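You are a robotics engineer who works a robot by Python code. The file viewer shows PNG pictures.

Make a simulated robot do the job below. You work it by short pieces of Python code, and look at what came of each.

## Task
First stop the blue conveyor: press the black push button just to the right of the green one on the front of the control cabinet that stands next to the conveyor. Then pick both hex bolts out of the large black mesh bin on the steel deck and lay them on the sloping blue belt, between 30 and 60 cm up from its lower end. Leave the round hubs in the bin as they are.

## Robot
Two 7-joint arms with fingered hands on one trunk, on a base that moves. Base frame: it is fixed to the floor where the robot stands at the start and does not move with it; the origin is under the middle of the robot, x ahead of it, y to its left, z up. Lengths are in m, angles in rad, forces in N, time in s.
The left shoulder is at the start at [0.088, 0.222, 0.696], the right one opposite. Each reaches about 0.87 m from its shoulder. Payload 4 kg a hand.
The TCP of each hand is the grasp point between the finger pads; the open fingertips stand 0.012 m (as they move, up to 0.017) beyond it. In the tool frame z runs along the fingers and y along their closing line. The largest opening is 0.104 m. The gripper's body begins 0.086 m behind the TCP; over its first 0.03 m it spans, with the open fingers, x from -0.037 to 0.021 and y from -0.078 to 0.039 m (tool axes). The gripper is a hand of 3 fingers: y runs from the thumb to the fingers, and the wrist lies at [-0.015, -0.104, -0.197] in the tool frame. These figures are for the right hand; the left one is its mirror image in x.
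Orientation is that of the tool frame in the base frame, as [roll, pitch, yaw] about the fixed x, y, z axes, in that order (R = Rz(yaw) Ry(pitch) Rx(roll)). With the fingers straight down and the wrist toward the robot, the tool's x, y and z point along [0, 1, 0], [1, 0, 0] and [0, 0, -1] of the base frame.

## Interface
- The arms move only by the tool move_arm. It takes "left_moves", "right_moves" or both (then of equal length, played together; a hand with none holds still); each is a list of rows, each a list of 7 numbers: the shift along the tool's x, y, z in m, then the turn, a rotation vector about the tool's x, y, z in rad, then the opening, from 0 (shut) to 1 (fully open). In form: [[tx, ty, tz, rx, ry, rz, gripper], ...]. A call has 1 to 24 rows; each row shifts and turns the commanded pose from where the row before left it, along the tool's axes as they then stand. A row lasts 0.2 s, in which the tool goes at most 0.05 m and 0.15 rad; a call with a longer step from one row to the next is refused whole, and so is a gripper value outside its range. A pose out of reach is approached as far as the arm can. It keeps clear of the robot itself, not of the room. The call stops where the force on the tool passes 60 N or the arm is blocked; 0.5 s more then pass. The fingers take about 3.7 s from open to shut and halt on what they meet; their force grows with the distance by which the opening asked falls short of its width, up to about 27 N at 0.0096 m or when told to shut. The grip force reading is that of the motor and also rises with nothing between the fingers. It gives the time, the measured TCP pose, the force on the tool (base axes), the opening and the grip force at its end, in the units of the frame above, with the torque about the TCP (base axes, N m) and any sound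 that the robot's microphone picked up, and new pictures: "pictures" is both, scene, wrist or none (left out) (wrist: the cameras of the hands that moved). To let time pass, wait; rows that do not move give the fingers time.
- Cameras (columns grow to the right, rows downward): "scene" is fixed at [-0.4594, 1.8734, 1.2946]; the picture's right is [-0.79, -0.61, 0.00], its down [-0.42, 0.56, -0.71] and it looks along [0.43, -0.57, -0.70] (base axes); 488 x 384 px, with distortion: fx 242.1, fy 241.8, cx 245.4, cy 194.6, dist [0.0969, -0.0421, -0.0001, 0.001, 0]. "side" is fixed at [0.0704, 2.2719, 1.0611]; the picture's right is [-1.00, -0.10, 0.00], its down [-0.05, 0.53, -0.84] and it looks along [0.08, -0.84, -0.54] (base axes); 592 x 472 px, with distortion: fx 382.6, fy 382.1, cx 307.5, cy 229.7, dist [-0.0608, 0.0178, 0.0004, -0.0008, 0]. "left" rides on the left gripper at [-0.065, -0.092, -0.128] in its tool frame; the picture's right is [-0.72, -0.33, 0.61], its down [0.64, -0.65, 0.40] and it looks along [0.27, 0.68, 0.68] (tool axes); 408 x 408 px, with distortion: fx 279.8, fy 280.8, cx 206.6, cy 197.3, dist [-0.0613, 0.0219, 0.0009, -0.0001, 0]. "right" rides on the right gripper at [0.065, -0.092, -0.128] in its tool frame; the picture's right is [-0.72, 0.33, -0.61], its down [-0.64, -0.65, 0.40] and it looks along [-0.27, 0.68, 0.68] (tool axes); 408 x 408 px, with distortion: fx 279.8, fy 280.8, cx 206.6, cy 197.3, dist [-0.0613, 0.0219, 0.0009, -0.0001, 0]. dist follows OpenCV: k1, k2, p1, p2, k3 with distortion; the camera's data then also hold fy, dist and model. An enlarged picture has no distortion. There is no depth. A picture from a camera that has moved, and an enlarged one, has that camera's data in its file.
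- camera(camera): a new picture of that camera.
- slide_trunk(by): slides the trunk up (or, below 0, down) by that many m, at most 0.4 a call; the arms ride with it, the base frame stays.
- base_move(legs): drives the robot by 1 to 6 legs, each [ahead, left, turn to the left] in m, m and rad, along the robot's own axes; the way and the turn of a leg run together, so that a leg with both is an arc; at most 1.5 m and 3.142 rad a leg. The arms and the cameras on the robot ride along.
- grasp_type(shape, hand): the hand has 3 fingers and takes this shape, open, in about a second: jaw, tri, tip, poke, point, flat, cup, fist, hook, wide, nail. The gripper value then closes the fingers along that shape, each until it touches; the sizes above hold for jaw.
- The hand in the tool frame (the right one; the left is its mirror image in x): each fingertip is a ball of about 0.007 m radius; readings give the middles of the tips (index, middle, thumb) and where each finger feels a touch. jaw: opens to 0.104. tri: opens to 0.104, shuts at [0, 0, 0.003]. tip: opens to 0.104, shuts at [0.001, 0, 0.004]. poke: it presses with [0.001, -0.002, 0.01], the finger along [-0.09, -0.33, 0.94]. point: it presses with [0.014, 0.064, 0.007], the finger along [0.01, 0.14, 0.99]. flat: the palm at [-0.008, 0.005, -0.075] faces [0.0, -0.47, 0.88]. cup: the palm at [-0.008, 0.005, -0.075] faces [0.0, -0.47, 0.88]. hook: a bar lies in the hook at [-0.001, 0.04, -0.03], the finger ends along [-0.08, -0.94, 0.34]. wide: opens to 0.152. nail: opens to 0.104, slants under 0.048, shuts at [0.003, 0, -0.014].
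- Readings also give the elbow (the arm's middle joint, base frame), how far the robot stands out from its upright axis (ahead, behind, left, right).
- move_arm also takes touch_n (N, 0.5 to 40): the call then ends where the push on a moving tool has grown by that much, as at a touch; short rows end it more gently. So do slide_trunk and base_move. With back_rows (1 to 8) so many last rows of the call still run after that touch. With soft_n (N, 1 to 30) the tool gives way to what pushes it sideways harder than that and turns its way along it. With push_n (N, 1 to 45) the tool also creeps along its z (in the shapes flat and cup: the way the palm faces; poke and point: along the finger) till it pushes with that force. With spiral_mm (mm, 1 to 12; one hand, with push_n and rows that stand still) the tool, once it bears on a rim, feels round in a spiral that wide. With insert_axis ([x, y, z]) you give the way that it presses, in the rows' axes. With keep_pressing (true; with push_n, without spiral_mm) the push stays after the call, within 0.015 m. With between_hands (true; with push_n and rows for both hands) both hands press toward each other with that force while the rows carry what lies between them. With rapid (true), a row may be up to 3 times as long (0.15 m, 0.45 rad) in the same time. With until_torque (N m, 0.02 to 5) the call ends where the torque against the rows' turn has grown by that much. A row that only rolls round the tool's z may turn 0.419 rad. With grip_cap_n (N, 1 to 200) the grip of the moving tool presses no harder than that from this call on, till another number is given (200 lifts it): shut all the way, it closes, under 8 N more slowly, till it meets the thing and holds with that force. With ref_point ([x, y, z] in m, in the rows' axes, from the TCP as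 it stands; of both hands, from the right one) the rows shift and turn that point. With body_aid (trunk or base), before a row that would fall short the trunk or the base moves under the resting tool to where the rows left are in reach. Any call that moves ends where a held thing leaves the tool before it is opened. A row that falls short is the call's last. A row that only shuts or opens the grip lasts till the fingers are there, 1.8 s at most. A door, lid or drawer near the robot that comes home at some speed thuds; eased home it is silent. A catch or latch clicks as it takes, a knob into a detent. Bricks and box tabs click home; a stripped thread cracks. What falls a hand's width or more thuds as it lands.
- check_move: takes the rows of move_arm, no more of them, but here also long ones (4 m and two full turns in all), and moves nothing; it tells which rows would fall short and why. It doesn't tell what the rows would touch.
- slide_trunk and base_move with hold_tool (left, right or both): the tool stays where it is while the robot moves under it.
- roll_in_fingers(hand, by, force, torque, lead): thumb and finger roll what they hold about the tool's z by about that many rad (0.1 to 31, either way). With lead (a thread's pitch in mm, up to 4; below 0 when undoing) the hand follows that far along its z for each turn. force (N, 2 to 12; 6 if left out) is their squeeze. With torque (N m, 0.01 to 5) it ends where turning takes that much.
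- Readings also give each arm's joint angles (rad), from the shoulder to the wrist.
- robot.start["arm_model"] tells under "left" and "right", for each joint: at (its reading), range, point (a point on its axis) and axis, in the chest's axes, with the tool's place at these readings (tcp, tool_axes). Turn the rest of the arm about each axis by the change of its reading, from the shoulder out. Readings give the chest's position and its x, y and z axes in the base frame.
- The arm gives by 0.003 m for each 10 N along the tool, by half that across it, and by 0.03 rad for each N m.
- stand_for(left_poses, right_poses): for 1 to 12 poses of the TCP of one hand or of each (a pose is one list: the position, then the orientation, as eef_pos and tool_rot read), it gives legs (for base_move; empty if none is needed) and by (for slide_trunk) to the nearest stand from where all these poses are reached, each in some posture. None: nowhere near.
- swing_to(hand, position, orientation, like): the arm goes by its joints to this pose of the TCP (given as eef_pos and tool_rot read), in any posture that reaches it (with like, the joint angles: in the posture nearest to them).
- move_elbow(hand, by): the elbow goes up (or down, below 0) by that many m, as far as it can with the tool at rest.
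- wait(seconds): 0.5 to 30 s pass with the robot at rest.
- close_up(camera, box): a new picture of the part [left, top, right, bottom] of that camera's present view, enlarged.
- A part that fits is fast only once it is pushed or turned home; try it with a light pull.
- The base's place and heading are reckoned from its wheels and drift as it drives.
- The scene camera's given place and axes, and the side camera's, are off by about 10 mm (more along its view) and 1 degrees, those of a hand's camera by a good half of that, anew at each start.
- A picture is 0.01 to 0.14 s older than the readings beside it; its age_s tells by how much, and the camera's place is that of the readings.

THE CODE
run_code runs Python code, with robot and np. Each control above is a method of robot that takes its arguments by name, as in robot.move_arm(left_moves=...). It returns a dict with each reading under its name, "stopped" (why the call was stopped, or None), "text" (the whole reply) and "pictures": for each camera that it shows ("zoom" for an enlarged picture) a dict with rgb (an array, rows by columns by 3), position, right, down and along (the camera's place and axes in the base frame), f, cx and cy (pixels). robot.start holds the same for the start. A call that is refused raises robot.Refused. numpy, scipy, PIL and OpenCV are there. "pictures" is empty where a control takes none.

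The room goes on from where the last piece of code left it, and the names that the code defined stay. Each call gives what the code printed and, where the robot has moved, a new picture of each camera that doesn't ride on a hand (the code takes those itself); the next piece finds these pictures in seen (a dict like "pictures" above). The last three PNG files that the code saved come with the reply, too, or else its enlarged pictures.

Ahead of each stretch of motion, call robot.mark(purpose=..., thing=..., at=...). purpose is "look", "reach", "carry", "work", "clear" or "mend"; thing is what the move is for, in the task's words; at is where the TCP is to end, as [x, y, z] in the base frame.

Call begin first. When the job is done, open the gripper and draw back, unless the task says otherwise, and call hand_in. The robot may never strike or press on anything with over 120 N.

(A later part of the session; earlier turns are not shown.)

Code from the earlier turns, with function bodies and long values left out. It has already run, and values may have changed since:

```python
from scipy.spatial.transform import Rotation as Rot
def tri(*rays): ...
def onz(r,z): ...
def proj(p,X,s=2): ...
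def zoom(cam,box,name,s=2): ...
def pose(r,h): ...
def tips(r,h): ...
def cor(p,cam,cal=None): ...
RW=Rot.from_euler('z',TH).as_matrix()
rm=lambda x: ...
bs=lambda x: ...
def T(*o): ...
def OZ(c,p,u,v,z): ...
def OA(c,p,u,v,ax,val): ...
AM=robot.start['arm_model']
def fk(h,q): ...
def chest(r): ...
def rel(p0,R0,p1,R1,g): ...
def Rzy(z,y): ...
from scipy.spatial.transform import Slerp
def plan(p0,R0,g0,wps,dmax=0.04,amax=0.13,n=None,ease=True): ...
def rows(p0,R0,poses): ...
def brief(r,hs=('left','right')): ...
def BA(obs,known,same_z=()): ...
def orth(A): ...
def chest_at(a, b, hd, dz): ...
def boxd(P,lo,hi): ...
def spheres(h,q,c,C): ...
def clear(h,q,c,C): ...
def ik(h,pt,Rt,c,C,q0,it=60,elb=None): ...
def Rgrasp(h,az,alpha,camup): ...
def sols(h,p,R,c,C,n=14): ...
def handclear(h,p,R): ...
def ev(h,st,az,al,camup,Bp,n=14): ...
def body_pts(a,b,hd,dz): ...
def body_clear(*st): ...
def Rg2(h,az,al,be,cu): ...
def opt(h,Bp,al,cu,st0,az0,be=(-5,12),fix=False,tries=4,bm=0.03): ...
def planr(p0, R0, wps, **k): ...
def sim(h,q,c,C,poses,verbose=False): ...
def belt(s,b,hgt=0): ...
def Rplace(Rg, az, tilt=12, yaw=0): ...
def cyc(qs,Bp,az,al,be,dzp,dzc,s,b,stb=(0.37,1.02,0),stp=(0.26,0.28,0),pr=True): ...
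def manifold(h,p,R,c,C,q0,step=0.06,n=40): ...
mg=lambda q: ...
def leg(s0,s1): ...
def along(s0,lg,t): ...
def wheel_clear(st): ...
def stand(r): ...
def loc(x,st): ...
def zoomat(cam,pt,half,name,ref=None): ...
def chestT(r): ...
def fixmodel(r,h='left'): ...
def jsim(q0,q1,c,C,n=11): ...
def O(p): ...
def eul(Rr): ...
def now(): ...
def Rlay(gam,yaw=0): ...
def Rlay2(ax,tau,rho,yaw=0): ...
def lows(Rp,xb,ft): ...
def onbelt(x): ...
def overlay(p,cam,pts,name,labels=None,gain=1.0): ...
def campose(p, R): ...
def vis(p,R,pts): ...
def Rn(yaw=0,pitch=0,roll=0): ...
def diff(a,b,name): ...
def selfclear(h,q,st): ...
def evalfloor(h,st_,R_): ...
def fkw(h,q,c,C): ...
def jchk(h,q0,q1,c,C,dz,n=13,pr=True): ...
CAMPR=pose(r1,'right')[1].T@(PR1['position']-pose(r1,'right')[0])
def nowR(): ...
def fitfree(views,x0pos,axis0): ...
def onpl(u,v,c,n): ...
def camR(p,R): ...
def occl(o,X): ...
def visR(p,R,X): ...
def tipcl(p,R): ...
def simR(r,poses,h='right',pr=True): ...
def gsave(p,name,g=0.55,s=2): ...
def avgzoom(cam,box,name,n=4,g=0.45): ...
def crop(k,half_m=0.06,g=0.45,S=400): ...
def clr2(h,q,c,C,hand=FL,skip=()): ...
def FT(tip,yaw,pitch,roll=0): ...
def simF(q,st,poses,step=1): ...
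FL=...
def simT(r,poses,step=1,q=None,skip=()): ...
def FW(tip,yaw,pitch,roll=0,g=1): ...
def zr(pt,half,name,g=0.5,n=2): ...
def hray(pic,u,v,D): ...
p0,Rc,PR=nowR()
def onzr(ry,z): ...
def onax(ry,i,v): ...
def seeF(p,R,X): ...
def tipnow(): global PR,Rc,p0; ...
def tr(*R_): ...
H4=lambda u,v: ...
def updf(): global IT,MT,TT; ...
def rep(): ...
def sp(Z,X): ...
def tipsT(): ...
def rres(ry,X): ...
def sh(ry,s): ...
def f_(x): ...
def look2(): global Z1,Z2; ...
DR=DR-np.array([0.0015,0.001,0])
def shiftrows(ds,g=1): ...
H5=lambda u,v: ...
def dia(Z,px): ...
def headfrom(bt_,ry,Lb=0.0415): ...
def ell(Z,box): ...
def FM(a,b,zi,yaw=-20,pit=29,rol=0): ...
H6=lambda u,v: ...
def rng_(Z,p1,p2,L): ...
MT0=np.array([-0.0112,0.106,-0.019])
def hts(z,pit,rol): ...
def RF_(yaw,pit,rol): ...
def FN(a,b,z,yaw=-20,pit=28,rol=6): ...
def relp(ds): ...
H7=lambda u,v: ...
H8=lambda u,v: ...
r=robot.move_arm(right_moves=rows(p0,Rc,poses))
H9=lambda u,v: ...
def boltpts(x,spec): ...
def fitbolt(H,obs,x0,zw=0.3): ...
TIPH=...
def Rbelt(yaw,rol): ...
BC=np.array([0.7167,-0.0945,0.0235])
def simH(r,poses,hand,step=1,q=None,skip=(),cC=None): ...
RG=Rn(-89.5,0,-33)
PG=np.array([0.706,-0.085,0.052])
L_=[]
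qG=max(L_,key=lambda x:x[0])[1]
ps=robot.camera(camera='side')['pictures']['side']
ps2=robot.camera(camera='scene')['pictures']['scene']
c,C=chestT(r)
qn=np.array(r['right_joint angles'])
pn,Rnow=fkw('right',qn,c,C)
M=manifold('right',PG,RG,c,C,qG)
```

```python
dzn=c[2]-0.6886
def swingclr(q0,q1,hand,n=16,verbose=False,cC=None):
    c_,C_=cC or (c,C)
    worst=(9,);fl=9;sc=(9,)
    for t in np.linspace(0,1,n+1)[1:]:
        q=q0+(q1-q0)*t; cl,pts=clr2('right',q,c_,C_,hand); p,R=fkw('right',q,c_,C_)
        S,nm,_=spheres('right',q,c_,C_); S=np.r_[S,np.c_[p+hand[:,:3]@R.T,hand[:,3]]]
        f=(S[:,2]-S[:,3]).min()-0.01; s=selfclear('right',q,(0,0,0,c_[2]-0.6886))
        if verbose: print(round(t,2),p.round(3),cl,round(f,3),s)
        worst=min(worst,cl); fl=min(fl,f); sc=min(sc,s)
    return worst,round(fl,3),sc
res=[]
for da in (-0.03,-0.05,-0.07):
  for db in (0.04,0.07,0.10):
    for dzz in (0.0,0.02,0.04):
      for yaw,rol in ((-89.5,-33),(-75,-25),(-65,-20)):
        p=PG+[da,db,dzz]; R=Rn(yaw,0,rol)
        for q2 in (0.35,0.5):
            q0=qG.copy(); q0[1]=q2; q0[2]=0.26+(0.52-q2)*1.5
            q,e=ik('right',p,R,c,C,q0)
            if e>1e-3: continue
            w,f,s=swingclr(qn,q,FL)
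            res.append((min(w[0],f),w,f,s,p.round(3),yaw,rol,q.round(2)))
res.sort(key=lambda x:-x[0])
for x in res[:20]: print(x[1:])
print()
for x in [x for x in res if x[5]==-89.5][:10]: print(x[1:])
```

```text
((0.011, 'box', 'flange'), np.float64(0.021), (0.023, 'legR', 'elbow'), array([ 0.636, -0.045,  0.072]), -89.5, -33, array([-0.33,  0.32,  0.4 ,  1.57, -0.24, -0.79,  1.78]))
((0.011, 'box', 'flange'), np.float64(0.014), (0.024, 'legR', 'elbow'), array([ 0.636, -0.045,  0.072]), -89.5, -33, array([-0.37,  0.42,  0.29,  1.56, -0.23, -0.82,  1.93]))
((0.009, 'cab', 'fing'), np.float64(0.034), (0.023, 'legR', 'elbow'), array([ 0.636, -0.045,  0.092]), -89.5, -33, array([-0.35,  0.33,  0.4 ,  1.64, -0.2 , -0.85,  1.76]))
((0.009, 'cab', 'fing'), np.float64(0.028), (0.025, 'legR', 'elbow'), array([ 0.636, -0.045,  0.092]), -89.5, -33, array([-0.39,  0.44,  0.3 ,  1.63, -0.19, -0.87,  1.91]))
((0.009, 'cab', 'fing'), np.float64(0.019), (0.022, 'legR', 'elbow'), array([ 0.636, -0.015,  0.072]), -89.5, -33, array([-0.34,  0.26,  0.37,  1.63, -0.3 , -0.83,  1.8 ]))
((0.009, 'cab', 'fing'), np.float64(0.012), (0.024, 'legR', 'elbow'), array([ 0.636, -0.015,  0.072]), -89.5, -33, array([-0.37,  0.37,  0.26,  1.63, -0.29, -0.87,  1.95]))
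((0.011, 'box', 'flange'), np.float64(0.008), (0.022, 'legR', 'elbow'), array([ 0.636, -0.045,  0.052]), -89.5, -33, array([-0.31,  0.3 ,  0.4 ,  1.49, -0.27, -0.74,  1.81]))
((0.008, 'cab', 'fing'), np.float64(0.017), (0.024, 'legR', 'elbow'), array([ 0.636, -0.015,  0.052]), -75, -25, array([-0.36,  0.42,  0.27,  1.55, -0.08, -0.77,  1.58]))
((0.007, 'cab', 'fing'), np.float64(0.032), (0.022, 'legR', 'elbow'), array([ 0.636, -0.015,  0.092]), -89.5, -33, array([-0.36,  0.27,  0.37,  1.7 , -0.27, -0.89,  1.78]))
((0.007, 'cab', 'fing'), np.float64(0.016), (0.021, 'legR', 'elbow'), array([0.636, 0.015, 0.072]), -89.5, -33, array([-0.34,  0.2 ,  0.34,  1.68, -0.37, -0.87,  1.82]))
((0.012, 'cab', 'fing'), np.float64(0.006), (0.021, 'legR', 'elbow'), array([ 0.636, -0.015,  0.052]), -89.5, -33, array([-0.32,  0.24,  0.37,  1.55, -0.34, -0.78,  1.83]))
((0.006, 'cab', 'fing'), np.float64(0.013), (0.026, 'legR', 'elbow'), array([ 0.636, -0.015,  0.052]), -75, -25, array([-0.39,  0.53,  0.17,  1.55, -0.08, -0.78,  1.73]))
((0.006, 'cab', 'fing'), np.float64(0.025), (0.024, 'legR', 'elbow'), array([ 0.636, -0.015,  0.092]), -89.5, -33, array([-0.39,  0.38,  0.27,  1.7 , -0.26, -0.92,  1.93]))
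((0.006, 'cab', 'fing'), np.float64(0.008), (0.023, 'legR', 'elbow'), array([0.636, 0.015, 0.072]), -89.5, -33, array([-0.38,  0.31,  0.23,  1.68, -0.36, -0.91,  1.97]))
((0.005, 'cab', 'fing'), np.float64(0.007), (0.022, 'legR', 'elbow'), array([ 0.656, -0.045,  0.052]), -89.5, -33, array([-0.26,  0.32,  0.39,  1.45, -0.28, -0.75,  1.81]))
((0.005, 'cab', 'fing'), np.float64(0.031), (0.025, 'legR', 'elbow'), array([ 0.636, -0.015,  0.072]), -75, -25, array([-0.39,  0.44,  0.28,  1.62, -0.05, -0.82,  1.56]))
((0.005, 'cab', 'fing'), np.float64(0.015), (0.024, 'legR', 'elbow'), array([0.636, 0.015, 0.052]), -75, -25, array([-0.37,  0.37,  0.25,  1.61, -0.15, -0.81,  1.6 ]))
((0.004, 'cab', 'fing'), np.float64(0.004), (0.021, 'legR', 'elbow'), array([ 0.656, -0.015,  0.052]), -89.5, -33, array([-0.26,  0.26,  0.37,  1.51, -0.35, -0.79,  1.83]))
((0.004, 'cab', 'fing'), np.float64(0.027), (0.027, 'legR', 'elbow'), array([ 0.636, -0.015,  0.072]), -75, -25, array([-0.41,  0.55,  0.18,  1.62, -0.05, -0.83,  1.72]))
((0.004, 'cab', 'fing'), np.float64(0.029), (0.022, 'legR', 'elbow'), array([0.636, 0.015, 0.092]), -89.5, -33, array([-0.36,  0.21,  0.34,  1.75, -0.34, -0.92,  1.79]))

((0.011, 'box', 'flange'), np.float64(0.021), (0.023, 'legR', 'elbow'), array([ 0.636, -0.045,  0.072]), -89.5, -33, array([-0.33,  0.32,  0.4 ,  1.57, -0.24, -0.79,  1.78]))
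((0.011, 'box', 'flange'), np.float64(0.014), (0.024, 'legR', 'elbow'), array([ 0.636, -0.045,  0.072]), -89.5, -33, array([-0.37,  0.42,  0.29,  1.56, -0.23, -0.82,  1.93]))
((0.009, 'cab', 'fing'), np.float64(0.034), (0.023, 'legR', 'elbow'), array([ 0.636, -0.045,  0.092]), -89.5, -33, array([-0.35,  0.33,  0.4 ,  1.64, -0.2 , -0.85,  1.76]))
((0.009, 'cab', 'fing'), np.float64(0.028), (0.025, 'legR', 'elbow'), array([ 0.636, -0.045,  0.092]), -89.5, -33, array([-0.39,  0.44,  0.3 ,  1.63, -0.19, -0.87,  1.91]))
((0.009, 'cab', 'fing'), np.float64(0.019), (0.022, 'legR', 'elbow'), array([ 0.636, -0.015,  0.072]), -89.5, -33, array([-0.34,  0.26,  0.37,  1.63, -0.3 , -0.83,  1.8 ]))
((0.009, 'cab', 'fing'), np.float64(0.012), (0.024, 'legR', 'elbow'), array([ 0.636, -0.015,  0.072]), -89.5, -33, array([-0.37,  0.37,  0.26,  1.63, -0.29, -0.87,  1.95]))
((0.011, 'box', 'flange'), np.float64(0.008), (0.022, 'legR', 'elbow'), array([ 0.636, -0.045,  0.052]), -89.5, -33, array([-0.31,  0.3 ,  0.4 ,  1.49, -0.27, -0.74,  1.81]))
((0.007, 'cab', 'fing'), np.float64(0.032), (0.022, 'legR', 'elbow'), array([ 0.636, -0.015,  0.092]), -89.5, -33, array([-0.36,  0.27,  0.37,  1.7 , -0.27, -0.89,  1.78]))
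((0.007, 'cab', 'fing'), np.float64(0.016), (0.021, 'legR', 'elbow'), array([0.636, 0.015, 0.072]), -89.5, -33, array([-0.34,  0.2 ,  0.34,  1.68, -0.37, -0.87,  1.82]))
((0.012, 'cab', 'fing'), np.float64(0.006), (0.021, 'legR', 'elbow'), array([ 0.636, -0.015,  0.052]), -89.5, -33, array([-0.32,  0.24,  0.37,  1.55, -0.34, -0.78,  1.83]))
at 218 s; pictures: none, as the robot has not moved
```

```python
def rowsim(q,pa,Ra,pb,Rb,hand,n=8,cC=None,verbose=False,skip=()):
    c_,C_=cC or (c,C); sl=Slerp([0,1],Rot.from_matrix([Ra,Rb])); worst=(9,); sc=(9,); em=0
    for t in np.linspace(0,1,n+1)[1:]:
        q,e=ik('right',pa+(pb-pa)*t,sl(t).as_matrix(),c_,C_,q); cl,pts=clr2('right',q,c_,C_,hand,skip); s=selfclear('right',q,(0,0,0,c_[2]-0.6886))
        if verbose: print(round(t,2),q.round(2),round(e,4),cl,s,pts[3].round(3))
        worst=min(worst,cl); sc=min(sc,s); em=max(em,e)
    return q,worst,sc,em
res=[]
for a_ in (0.63,0.645,0.66):
  for b_ in (0.03,0.0,-0.03):
    for z_ in (0.05,0.07):
      for yaw,pit,rol in ((-89.5,0,-33),(-75,5,-30),(-60,10,-25),(-50,10,-20),(-75,0,-40),(-60,0,-33),(-45,0,-20)):
        p=np.array([a_,b_,z_]); R=Rn(yaw,pit,rol)
        for q2 in (0.45,0.6):
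            q0=qG.copy(); q0[1]=q2; q0[2]=0.26+(0.52-q2)*1.5; q0[6]+=np.radians(-89.5-yaw)
            q,e=ik('right',p,R,c,C,q0)
            if e>1e-3: continue
            w,f,s=swingclr(qn,q,FL,n=10)
            res.append((min(w[0],f),w,f,s,p.round(3),(yaw,pit,rol),q))
res.sort(key=lambda x:-x[0])
for x in res[:16]:
    q,w,s,e=rowsim(x[6],x[4],Rn(*x[5]),PG,RG,TIPH)
    print(x[1:6],x[6].round(2),'->',q.round(2),w,s)
```

```text
((0.026, 'cab', 'fing'), np.float64(0.027), (0.024, 'torso', 'elbow'), array([0.63, 0.03, 0.05]), (-75, 0, -40)) [-0.43  0.24  0.31  1.59 -0.23 -0.47  1.72] -> [-0.09  0.41  0.43  1.2  -0.23 -0.68  1.75] (0.016, 'box', 'wrist') (0.049, 'torso', 'upper')
((0.024, 'cab', 'fing'), np.float64(0.036), (0.024, 'torso', 'elbow'), array([0.63, 0.03, 0.07]), (-75, 0, -40)) [-0.46  0.26  0.31  1.66 -0.19 -0.52  1.7 ] -> [-0.09  0.41  0.44  1.2  -0.23 -0.68  1.74] (0.016, 'box', 'wrist') (0.051, 'torso', 'upper')
((0.024, 'cab', 'fing'), np.float64(0.022), (0.025, 'torso', 'elbow'), array([0.63, 0.03, 0.05]), (-75, 0, -40)) [-0.46  0.33  0.22  1.58 -0.31 -0.49  1.91] -> [-0.12  0.5   0.3   1.2  -0.2  -0.7   1.9 ] (0.019, 'box', 'wrist') (0.066, 'torso', 'upper')
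((0.022, 'cab', 'fing'), np.float64(0.035), (0.026, 'torso', 'elbow'), array([0.63, 0.03, 0.07]), (-75, 0, -40)) [-0.49  0.35  0.22  1.66 -0.26 -0.55  1.88] -> [-0.12  0.5   0.3   1.2  -0.21 -0.7   1.89] (0.019, 'box', 'wrist') (0.069, 'torso', 'upper')
((0.022, 'cab', 'fing'), np.float64(0.029), (0.025, 'legR', 'elbow'), array([0.645, 0.   , 0.05 ]), (-75, 0, -40)) [-0.39  0.32  0.33  1.5  -0.15 -0.45  1.69] -> [-0.09  0.41  0.44  1.2  -0.23 -0.68  1.74] (0.011, 'box', 'wrist') (0.064, 'torso', 'upper')
((0.021, 'cab', 'fing'), np.float64(0.036), (0.027, 'torso', 'elbow'), array([0.63, 0.03, 0.05]), (-60, 0, -33)) [-0.46  0.41  0.25  1.57  0.17 -0.46  1.29] -> [-0.03  0.31  0.61  1.21 -0.26 -0.65  1.55] (0.006, 'box', 'wrist') (0.049, 'legR', 'elbow')
((0.021, 'cab', 'fing'), np.float64(0.027), (0.024, 'torso', 'elbow'), array([0.645, 0.03 , 0.05 ]), (-75, 0, -40)) [-0.4   0.25  0.31  1.56 -0.23 -0.48  1.72] -> [-0.09  0.41  0.43  1.2  -0.23 -0.68  1.75] (0.018, 'box', 'wrist') (0.052, 'torso', 'upper')
((0.021, 'cab', 'fing'), np.float64(0.024), (0.027, 'torso', 'elbow'), array([0.645, 0.   , 0.05 ]), (-75, 0, -40)) [-0.41  0.4   0.24  1.5  -0.23 -0.46  1.88] -> [-0.12  0.5   0.3   1.2  -0.21 -0.7   1.89] (0.013, 'box', 'wrist') (0.079, 'torso', 'upper')
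((0.021, 'cab', 'fing'), np.float64(0.036), (0.026, 'torso', 'elbow'), array([0.645, 0.   , 0.07 ]), (-75, 0, -40)) [-0.42  0.33  0.33  1.58 -0.11 -0.5   1.67] -> [-0.09  0.4   0.44  1.2  -0.23 -0.68  1.74] (0.011, 'box', 'wrist') (0.066, 'torso', 'upper')
((0.02, 'cab', 'fing'), np.float64(0.035), (0.026, 'torso', 'elbow'), array([0.63, 0.  , 0.05]), (-60, 10, -25)) [-0.43  0.35  0.29  1.55 -0.17 -0.48  1.37] -> [-0.05  0.33  0.56  1.21 -0.25 -0.66  1.6 ] (0.01, 'box', 'wrist') (0.053, 'legR', 'elbow')
((0.019, 'cab', 'fing'), np.float64(0.037), (0.029, 'torso', 'elbow'), array([0.63, 0.03, 0.05]), (-60, 0, -33)) [-0.48  0.49  0.17  1.57  0.08 -0.45  1.48] -> [-0.08  0.39  0.47  1.2  -0.24 -0.68  1.7 ] (0.007, 'box', 'wrist') (0.071, 'legR', 'elbow')
((0.019, 'cab', 'fing'), np.float64(0.038), (0.027, 'torso', 'elbow'), array([0.63, 0.03, 0.07]), (-60, 0, -33)) [-0.48  0.41  0.27  1.64  0.19 -0.51  1.28] -> [-0.03  0.31  0.6   1.21 -0.26 -0.65  1.56] (0.006, 'box', 'wrist') (0.049, 'legR', 'elbow')
((0.019, 'box', 'flange'), np.float64(0.029), (0.025, 'torso', 'elbow'), array([0.63, 0.  , 0.05]), (-75, 0, -40)) [-0.43  0.31  0.33  1.53 -0.14 -0.43  1.69] -> [-0.09  0.41  0.44  1.2  -0.23 -0.68  1.74] (0.009, 'box', 'wrist') (0.061, 'torso', 'upper')
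((0.019, 'box', 'flange'), np.float64(0.025), (0.027, 'torso', 'elbow'), array([0.63, 0.  , 0.05]), (-75, 0, -40)) [-0.45  0.39  0.24  1.52 -0.23 -0.45  1.88] -> [-0.12  0.5   0.3   1.2  -0.21 -0.7   1.89] (0.011, 'box', 'wrist') (0.077, 'torso', 'upper')
((0.019, 'box', 'flange'), np.float64(0.036), (0.025, 'torso', 'elbow'), array([0.63, 0.  , 0.07]), (-75, 0, -40)) [-0.46  0.32  0.33  1.6  -0.11 -0.49  1.67] -> [-0.09  0.4   0.44  1.2  -0.23 -0.68  1.73] (0.009, 'box', 'wrist') (0.063, 'torso', 'upper')
((0.019, 'box', 'flange'), np.float64(0.036), (0.027, 'torso', 'elbow'), array([0.63, 0.  , 0.07]), (-75, 0, -40)) [-0.48  0.41  0.24  1.6  -0.18 -0.5   1.86] -> [-0.12  0.5   0.31  1.2  -0.21 -0.7   1.88] (0.011, 'box', 'wrist') (0.08, 'torso', 'upper')
at 218 s; pictures: none, as the robot has not moved
```

```python
PI_=np.array([0.638,0.025,0.06]); RI=Rn(-77,0,-40)
qI,e=ik('right',PI_-[0,0,0.006],RI,c,C,np.array([-0.44,0.33,0.23,1.58,-0.3,-0.5,1.9]))
w=swingclr(qn,qI,FL,n=10,verbose=True); print(qI.round(3),e,w)
if e<1e-3 and w[0][0]>0.018 and w[1]>0.018:
    robot.mark(purpose='reach',thing='second hex bolt, on the floor in front of the cabinet',at=[float(v) for v in O(BC)])
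    r=robot.swing_to(hand='right',position=[float(v) for v in O(PI_)],orientation=eul(RI),like=[float(v) for v in qI]); rep()
    if r['stopped'] is None:
        r=robot.grasp_type(shape='tip',hand='right'); rep()
    tipnow(); gsave(PR,'right_now.png',0.5)
```

```text
0.1 [0.639 0.048 0.006] (0.027, 'cab', 'fing') 0.034 (0.025, 'torso', 'elbow')
0.2 [0.644 0.061 0.012] (0.023, 'cab', 'fing') 0.038 (0.029, 'torso', 'elbow')
0.3 [0.646 0.072 0.016] (0.021, 'cab', 'fing') 0.039 (0.033, 'torso', 'elbow')
0.4 [0.646 0.078 0.018] (0.022, 'cab', 'fing') 0.039 (0.036, 'torso', 'elbow')
0.5 [0.644 0.08  0.019] (0.026, 'cab', 'fing') 0.031 (0.04, 'torso', 'elbow')
0.6 [0.641 0.077 0.021] (0.033, 'cab', 'fing') 0.025 (0.044, 'torso', 'elbow')
0.7 [0.639 0.07  0.024] (0.042, 'cab', 'fing') 0.022 (0.048, 'torso', 'upper')
0.8 [0.637 0.058 0.03 ] (0.054, 'cab', 'fing') 0.024 (0.051, 'torso', 'upper')
0.9 [0.637 0.043 0.04 ] (0.054, 'box', 'flange') 0.031 (0.055, 'torso', 'upper')
1.0 [0.638 0.025 0.054] (0.046, 'box', 'palm') 0.044 (0.059, 'torso', 'upper')
[-0.432  0.317  0.242  1.583 -0.312 -0.53   1.904] 0.00015990345365597428 ((0.021, 'cab', 'fing'), np.float64(0.022), (0.025, 'torso', 'elbow'))
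t 222.0 stopped None F room [-0.3  0.3  1.1] M [-0.02  0.01 -0.02] tips [[0.0122, 0.0965, -0.0254], [-0.0098, 0.106, -0.0192], [0.041, 0.0554, -0.047]] touch None q [-0.419, 0.279, 0.276, 1.59, -0.29, -0.538, 1.826] elbow [0.195 0.175 0.311] trunk [-0.014, 0.926]
['stops so far: 1']
t 222.9 stopped None F room [0.  0.3 0.4] M [-0.02  0.02  0.01] tips [[-0.0005, 0.0594, 0.0015], [-0.009, -0.0027, -0.0423], [0.0078, -0.0519, 0.0038]] touch None q [-0.419, 0.279, 0.276, 1.59, -0.29, -0.538, 1.826] elbow [0.195 0.175 0.311] trunk [-0.014, 0.926]
['stops so far: 1']
middle [ 0.6422 -0.0822  0.0689] index [ 0.6526 -0.0701  0.0878] ypr [-77.   -0.1 -39.9]
at 223 s; pictures: scene, side, right_now.png
```

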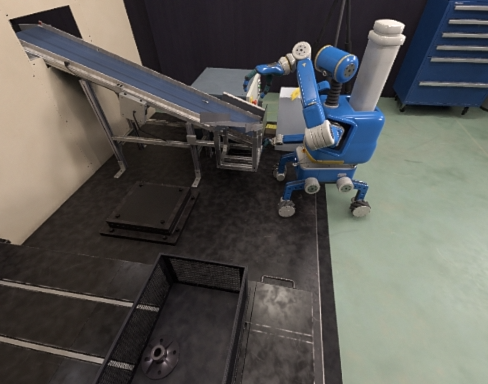

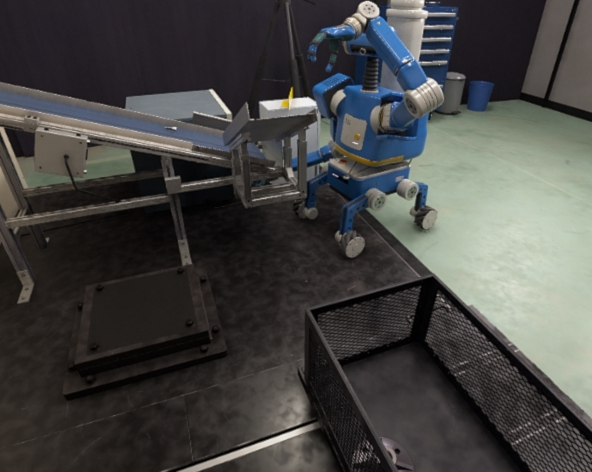

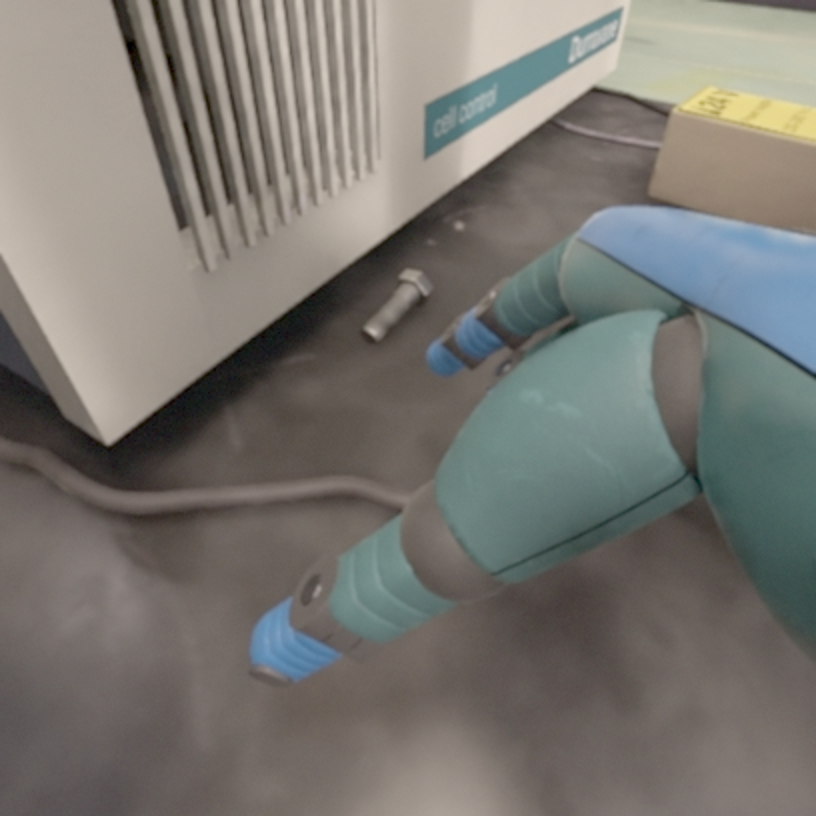

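```python
Z1=zr(BC,36,'z1.png',g=0.6)
for pt in ([0.7165,-0.069,0.0155],[0.717,-0.111,0.019]):
    print(proj(cor(Z1,'right'),O(pt),2))
```

```text
[[261.3527 633.4759]]
[[500.6556 374.0259]]
at 225 s; pictures: z1.png
```

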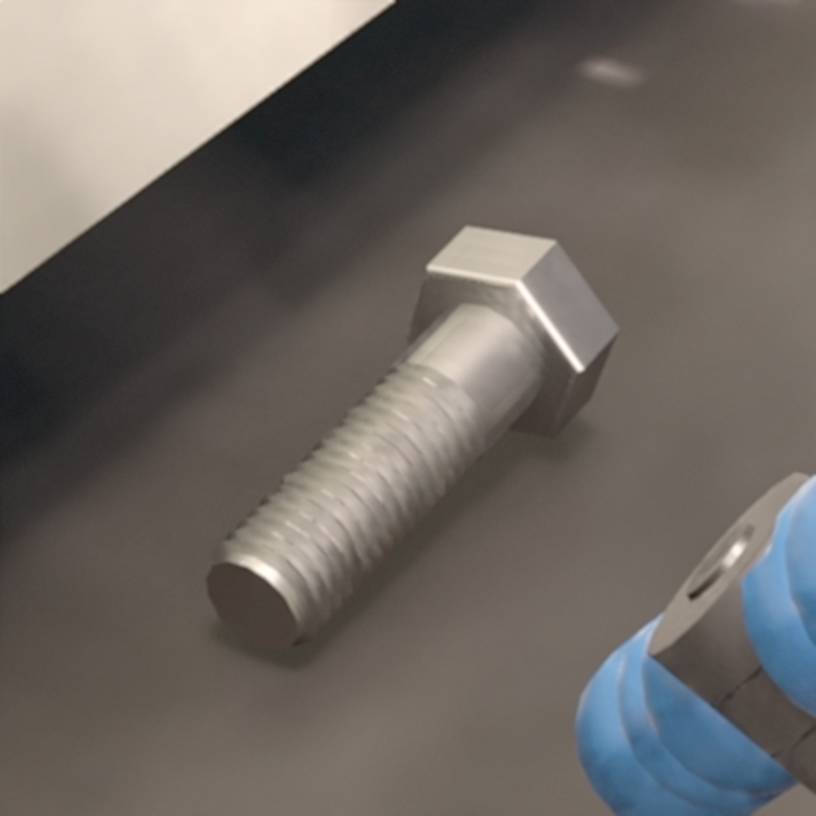

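```python
H1=lambda u,v: hray(Z1,u,v,DR)
obs1=[('t',0,253,607),('i',0,427,268),('i',1,519,284),('i',2,580,372),('i',3,553,436),('o',0,467,226),('o',1,556,240),('o',2,620,329)]
x1=fitbolt(H1,obs1,[0.7165,-0.069,0.0155,np.radians(-89.5)])
x1f=fitbolt(H1,obs1,[0.7165,-0.069,0.0155,np.radians(-89.5)],zw=0.001)
c,C=chestT(r); qn=np.array(r['right_joint angles'])
print(rm(p0)-DR)
poses=plan(p0,Rc,1.0,[(O([0.685,-0.03,0.058]),RW@Rn(-85,0,-35),0.8),(O(PG),RW@RG,0.68)])
print(len(poses)); simH(r,poses,TIPH)
```

```text
tip [ 0.7188 -0.0711  0.016 ] phi -90.1 L 0.0412 0.0073 res 0.00025
tip [ 0.7172 -0.0689  0.0181] phi -90.1 L 0.0407 0.0072 res 0.00038
[0.6377 0.0255 0.0606]
5
[0.651 0.014 0.06 ] [-0.39  0.3   0.29  1.58 -0.26 -0.59  1.82] 0.0 (0.045, 'box', 'flange') (0.045, 'box', 'flange') (0.057, 'torso', 'upper') el [0.2  0.17 0.31] wr [0.5  0.09 0.2 ]
[ 0.673 -0.011  0.059] [-0.3   0.34  0.31  1.5  -0.26 -0.66  1.82] 0.0 (0.045, 'box', 'flange') (0.045, 'box', 'flange') (0.065, 'legR', 'elbow') el [0.24 0.16 0.31] wr [0.53 0.08 0.21]
[ 0.689 -0.038  0.057] [-0.22  0.38  0.33  1.4  -0.25 -0.71  1.82] 0.0 (0.035, 'box', 'wrist') (0.035, 'box', 'wrist') (0.069, 'legR', 'elbow') el [0.27 0.15 0.31] wr [0.56 0.06 0.21]
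[ 0.702 -0.069  0.054] [-0.15  0.43  0.36  1.28 -0.23 -0.7   1.82] 0.0 (0.026, 'box', 'wrist') (0.026, 'box', 'wrist') (0.081, 'legR', 'elbow') el [0.29 0.14 0.31] wr [0.58 0.03 0.21]
[ 0.706 -0.085  0.052] [-0.11  0.45  0.37  1.21 -0.22 -0.7   1.82] 0.0 (0.023, 'box', 'fore') (0.023, 'box', 'fore') (0.09, 'legR', 'elbow') el [0.31 0.13 0.32] wr [0.58 0.02 0.21]
at 225 s; pictures: none, as the robot has not moved
```

```python
BC=np.array([0.7186,-0.095,0.0235]); RG=Rn(-90,0,-33); PG=np.array([0.709,-0.088,0.050])
poses=plan(p0,Rc,1.0,[(O([0.687,-0.03,0.058]),RW@Rn(-85,0,-35),0.8),(O(PG),RW@RG,0.66)],n=9)
r=robot.move_arm(right_moves=rows(p0,Rc,poses)); rep(); print(r['right_grip_width'])
tipnow(); gsave(PR,'right_now.png',0.6); print(rm(p0)-DR)
Z2=zr(BC,60,'z2.png',g=0.6)
```

```text
t 229.2 stopped None F room [-0.2  0.9 -0.3] M [-0.02 -0.    0.01] tips [[-0.0002, 0.041, 0.0041], [-0.0092, -0.0039, -0.0468], [-0.0002, -0.0417, 0.0023]] touch None q [-0.077, 0.447, 0.379, 1.152, -0.251, -0.675, 1.819] elbow [0.316 0.136 0.314] trunk [-0.014, 0.926]
['stops so far: 1']
0.0714
middle [ 0.6903 -0.1934  0.0608] index [ 0.7053 -0.1837  0.078 ] ypr [-89.7   0.1 -33. ]
[ 0.7084 -0.0873  0.0498]
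at 229 s; pictures: scene, side, right_now.png, z2.png
```

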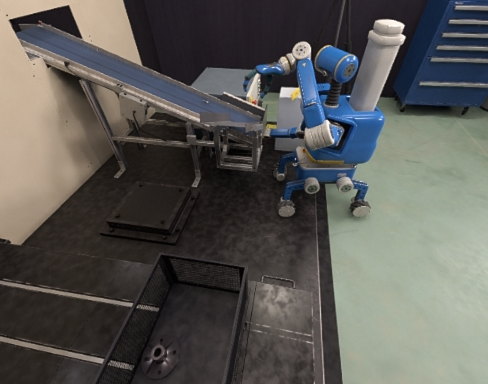

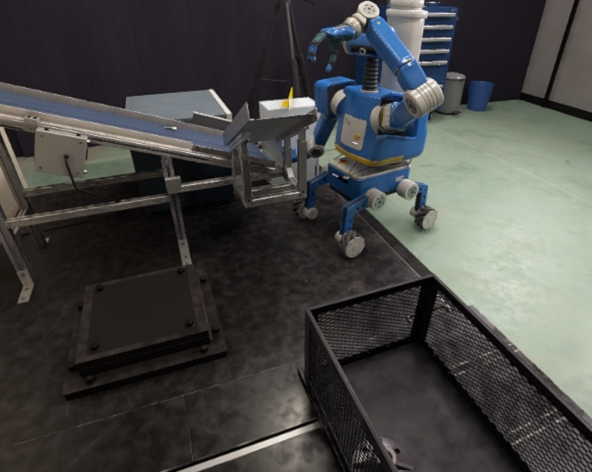

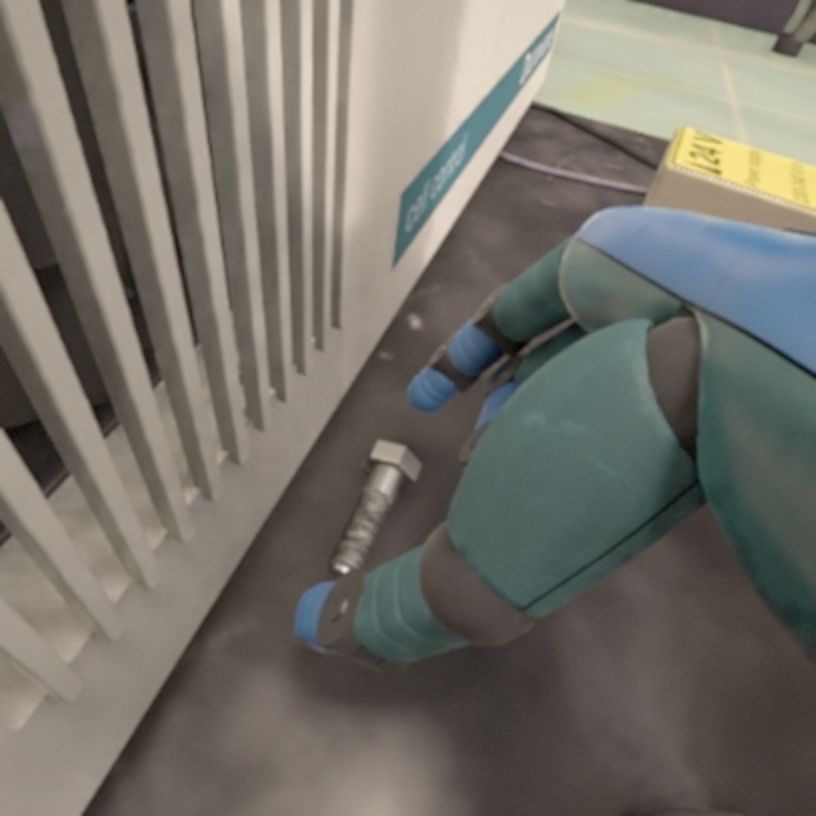

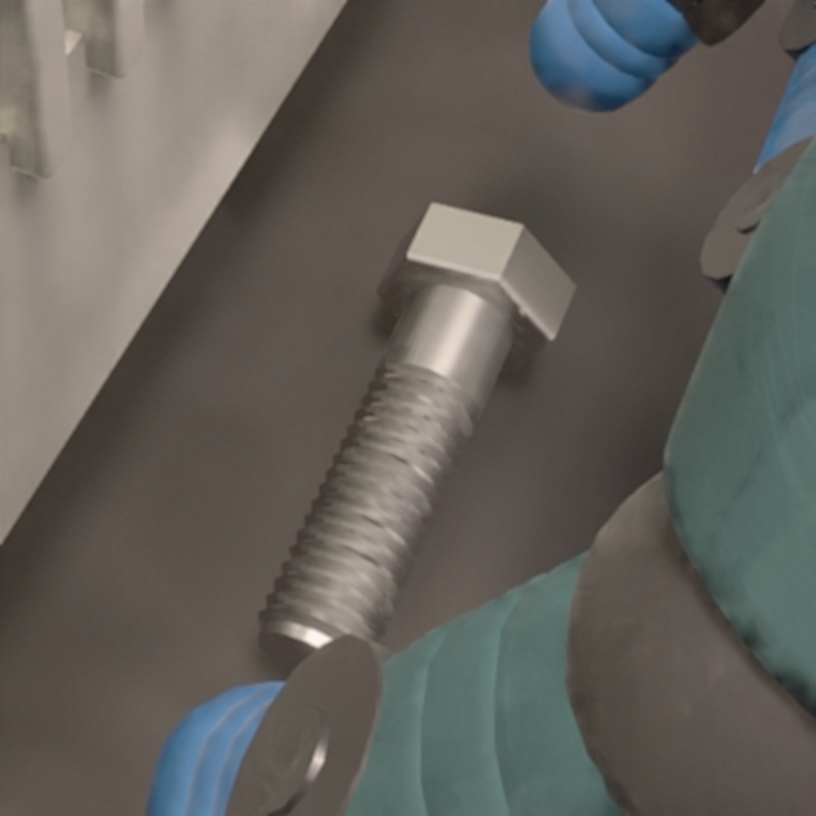

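```python
H12=lambda z,u,v: hray(z,u,v,DR)
obs2=[('t',0,Z2,313,665),('i',0,Z2,407,260),('i',1,Z2,499,280),('i',2,Z2,553,341),('i',-1,Z2,379,294),('o',0,Z2,433,202),('o',1,Z2,523,224),('o',2,Z2,576,287)]
x2=fitbolt(H12,obs2,[0.7185,-0.071,0.0155,np.radians(-90)])
x2f=fitbolt(H12,obs2,[0.7185,-0.071,0.0155,np.radians(-90)],zw=0.001)
x12=fitbolt(H12,obs2+[(o[0],o[1],Z1,o[2],o[3]) for o in obs1],[0.7185,-0.071,0.0155,np.radians(-90)],zw=0.001)
tp=tips(r,'right'); print([ (rm(t)-DR).round(4) for t in tp]); print(proj(cor(Z2,'right'),tp[0],2))
# door's bottom edge from this view
for u,v in ((0,546),(350,0)):
    print(onzr(hray(Z2,u,v,DR),0.042).round(4))
```

```text
tip [ 0.7178 -0.0692  0.0157] phi -89.7 L 0.0409 0.0074 res 0.00033
tip [ 0.7177 -0.0688  0.0165] phi -89.7 L 0.0407 0.0074 res 0.00038
tip [ 0.7172 -0.0685  0.018 ] phi -89.9 L 0.0405 0.0073 res 0.00069
[array([ 0.7106, -0.1289,  0.0467]), array([ 0.6751, -0.084 ,  0.0844]), array([ 0.7093, -0.0462,  0.0481])]
[[618.6274  53.8579]]
[ 0.7414 -0.0572  0.042 ]
[ 0.7404 -0.1283  0.042 ]
at 229 s; pictures: none, as the robot has not moved
```

```python
BC=np.array([0.7162,-0.0935,0.0215])
poses=[(O([0.7115,-0.091,0.042]),RW@RG,0.66),(O([0.7145,-0.0935,0.034]),RW@RG,0.66),(O([0.716,-0.0935,0.028]),RW@RG,0.66)]+[(O([0.7162,-0.0935,z]),RW@RG,0.66) for z in (0.0255,0.024,0.0227,0.0215)]
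r=robot.move_arm(right_moves=rows(p0,Rc,poses),touch_n=2.5); rep(); print(r['right_grip_width'])
tipnow(); gsave(PR,'right_now.png',0.6); print(rm(p0)-DR); tp=tips(r,'right'); print([ (rm(t)-DR).round(4) for t in tp])
Z3=zr(BC,75,'z3.png',g=0.6)
```

```text
t 231.5 stopped None F room [-0.7 -0.  -0.5] M [ 0.02 -0.02  0.01] tips [[-0.0002, 0.041, 0.0041], [-0.0092, -0.0039, -0.0468], [-0.0002, -0.0417, 0.0023]] touch None q [0.01, 0.447, 0.396, 0.956, -0.333, -0.567, 1.869] elbow [0.344 0.141 0.317] trunk [-0.014, 0.926]
['stops so far: 1']
0.0717
middle [ 0.6982 -0.1996  0.0337] index [ 0.7133 -0.1901  0.0509] ypr [-90.2   0.  -33. ]
[ 0.7173 -0.0937  0.023 ]
[array([ 0.7193, -0.1353,  0.0179]), array([ 0.6843, -0.0902,  0.0556]), array([ 0.7188, -0.0526,  0.0193])]
at 232 s; pictures: scene, side, right_now.png, z3.png
```

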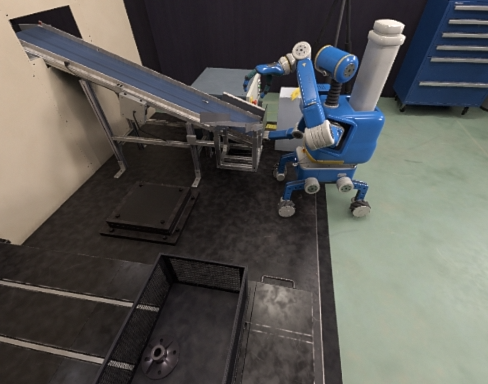

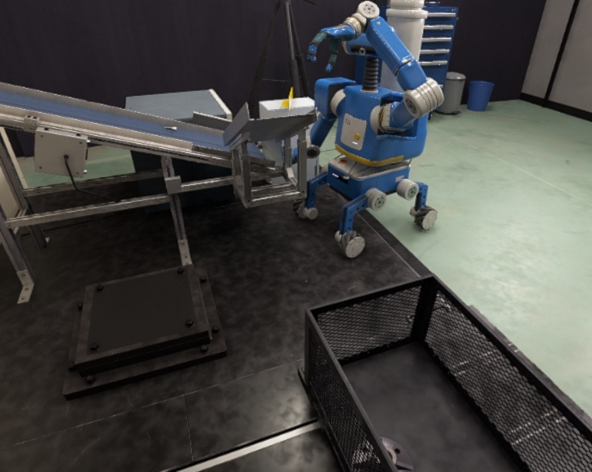

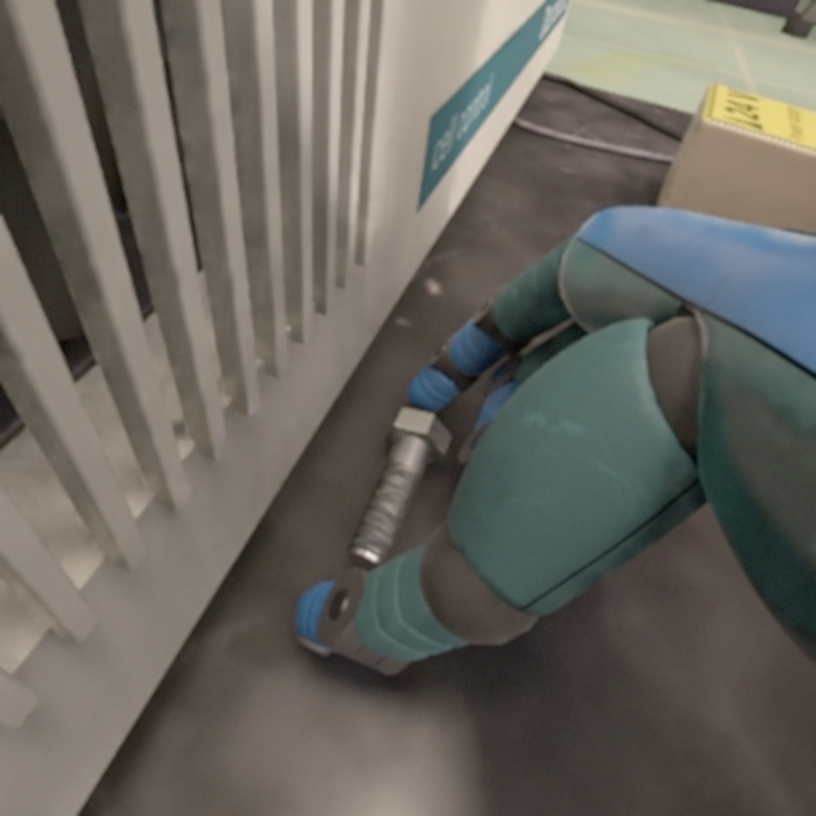

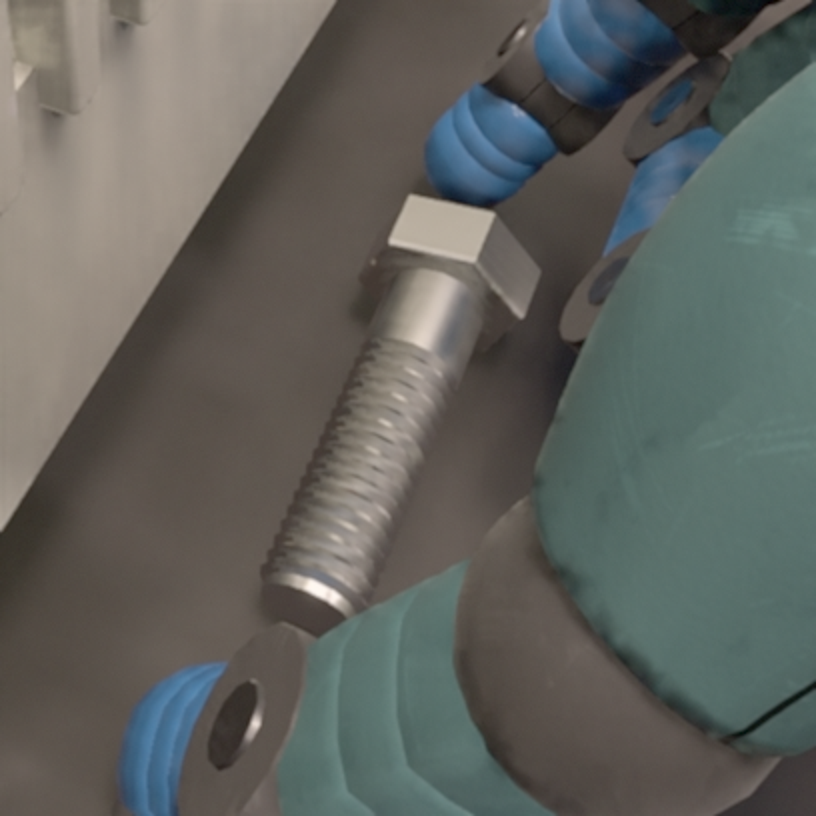

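```python
obs3=[('t',0,Z3,310,611),('i',0,Z3,387,245),('i',1,Z3,474,263),('i',2,Z3,523,319),('i',-1,Z3,358,279),('o',0,Z3,411,194),('o',1,Z3,497,212),('o',2,Z3,542,271)]
x3=fitbolt(H12,obs3,[0.7185,-0.071,0.0155,np.radians(-90)])
x3f=fitbolt(H12,obs3,[0.7185,-0.071,0.0155,np.radians(-90)],zw=0.001)
x23=fitbolt(H12,obs3+obs2,[0.7185,-0.071,0.0155,np.radians(-90)],zw=0.001)
print(proj(cor(Z3,'right'),tp,2))
```

```text
tip [ 0.7187 -0.0694  0.0163] phi -90.1 L 0.0409 0.0076 res 0.00034
tip [ 0.7184 -0.0682  0.0186] phi -90.1 L 0.0403 0.0075 res 0.00052
tip [ 0.7179 -0.0681  0.0185] phi -89.9 L 0.0402 0.0074 res 0.00061
[[491.7599 171.4515]
 [779.0344 342.2615]
 [243.2168 752.0529]]
at 232 s; pictures: none, as the robot has not moved
```

```python
r=robot.move_arm(right_moves=[[0,0,0,0,0,0,0.0]],grip_cap_n=10); rep(); print(r['right_grip_width'],r['right_gripper_force'])
tipnow(); Z4=zr(BC,75,'z4.png',g=0.6)
```

```text
t 233.7 stopped None F room [ 0.5  0.3 -0.4] M [0.02 0.02 0.03] tips [[0.0005, 0.0252, 0.0046], [-0.0093, -0.003, -0.0522], [-0.0001, -0.033, 0.0033]] touch [[-0.0005, 0.0206, 0.0035], None, [0.001, -0.0273, 0.0026]] q [0.01, 0.447, 0.396, 0.956, -0.333, -0.567, 1.871] elbow [0.344 0.141 0.317] trunk [-0.014, 0.926]
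['stops so far: 1']
0.0427 10.0
middle [ 0.6983 -0.1996  0.0336] index [ 0.7134 -0.1902  0.0508] ypr [-90.2  -0.  -33. ]
at 234 s; pictures: scene, side, z4.png
```

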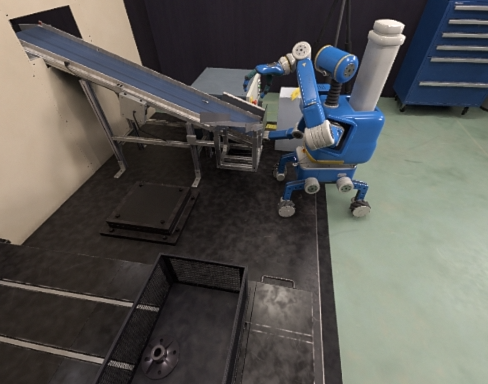

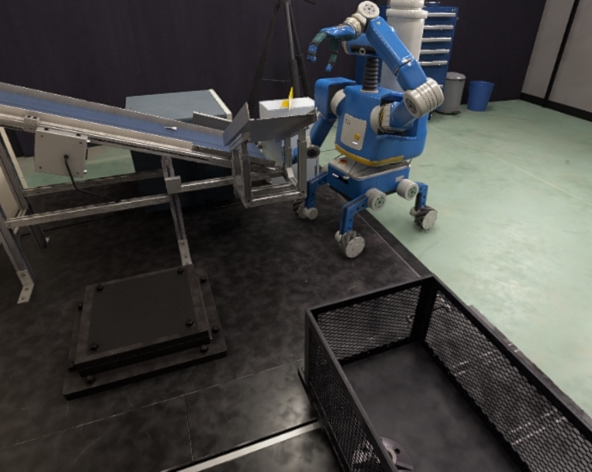

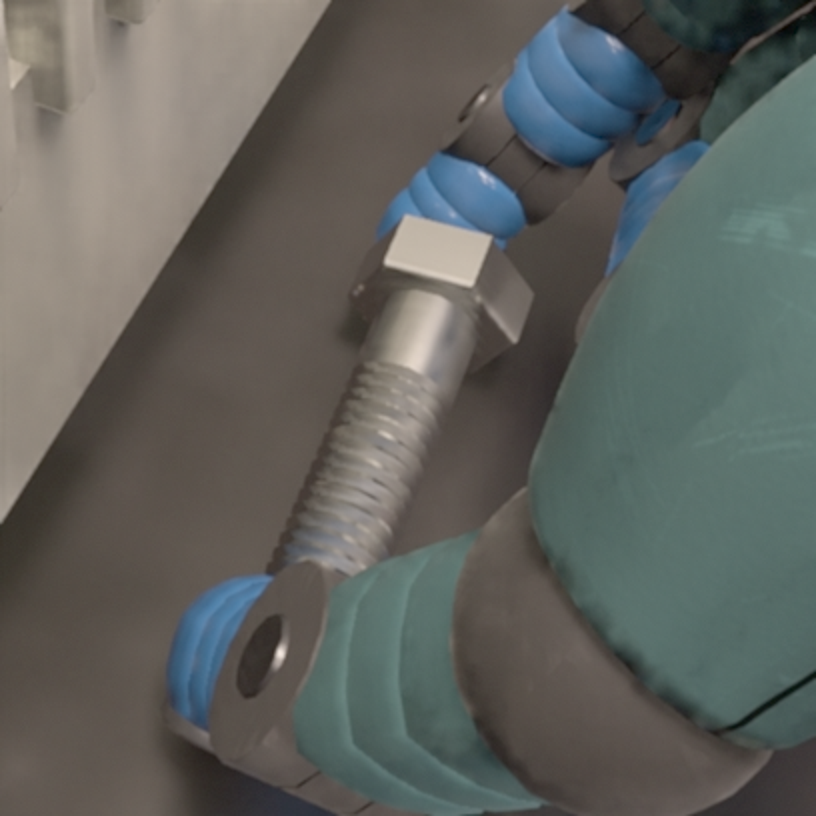

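```python
lo,hi=np.array(AM['right']['range']).T
PB=belt(0.40,0.31,0.013); print(PB)
out=[]
for st in [(0.28,0.5,10),(0.28,0.5,20),(0.30,0.5,35),(0.28,0.6,10),(0.28,0.6,-10),(0.28,0.5,-10),(0.28,0.65,-25),(0.25,0.55,0)]:
  for dz in (0.2,0.35):
    c_,C_=chest_at(*st,dz)
    for rol in (-30,0,20,35):
        R=Rbelt(180,rol); best=None
        for q0 in ([0.33,1.33,-0.56,1.06,2.0,-1.49,2.9],[0.8,0.8,0.0,1.0,1.5,-1.5,2.6],[1.0,0.3,0.5,0.8,1.5,-1.5,2.0]):
            for q in manifold('right',PB,R,c_,C_,np.array(q0),n=20):
                if q[5]<0 and q[6]>0:
                    m=np.minimum(q-lo,hi-q).min()
                    if best is None or m>best[0]: best=(m,q)
        if best: print(st,dz,rol,round(best[0],2),best[1].round(2),clr2('right',best[1],c_,C_,TIPH,('fing',))[0])
```

```text
[0.9977 0.31   0.5101]
(0.28, 0.5, 20) 0.2 0 0.25 [ 1.33  0.17  1.92  0.78 -1.54 -1.61  2.75] (0.04, 'conv9', 'knuck')
(0.28, 0.5, 20) 0.2 20 0.35 [ 1.36  0.36  2.21  0.69 -1.6  -1.64  2.49] (0.036, 'conv9', 'knuck')
(0.28, 0.5, 20) 0.2 35 0.29 [ 1.11  0.85 -1.66  0.33  2.55 -1.6   2.72] (0.029, 'conv9', 'knuck')
(0.3, 0.5, 35) 0.2 0 0.46 [ 1.34  0.31  2.1   1.21 -1.63 -1.52  2.45] (0.04, 'conv9', 'knuck')
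(0.3, 0.5, 35) 0.2 20 0.33 [ 1.31  0.48  2.18  1.12 -1.53 -1.68  2.17] (0.036, 'conv9', 'knuck')
(0.3, 0.5, 35) 0.2 35 0.22 [ 0.86  1.44 -1.57  0.96  2.64 -1.33  2.76] (0.029, 'conv9', 'knuck')
(0.3, 0.5, 35) 0.35 0 0.31 [ 1.04  0.41  2.23  0.72 -1.56 -1.33  2.7 ] (0.04, 'conv9', 'knuck')
(0.3, 0.5, 35) 0.35 20 0.46 [ 0.87  0.54  2.04  0.53 -1.11 -1.55  2.46] (0.036, 'conv9', 'knuck')
at 234 s; pictures: none, as the robot has not moved
```

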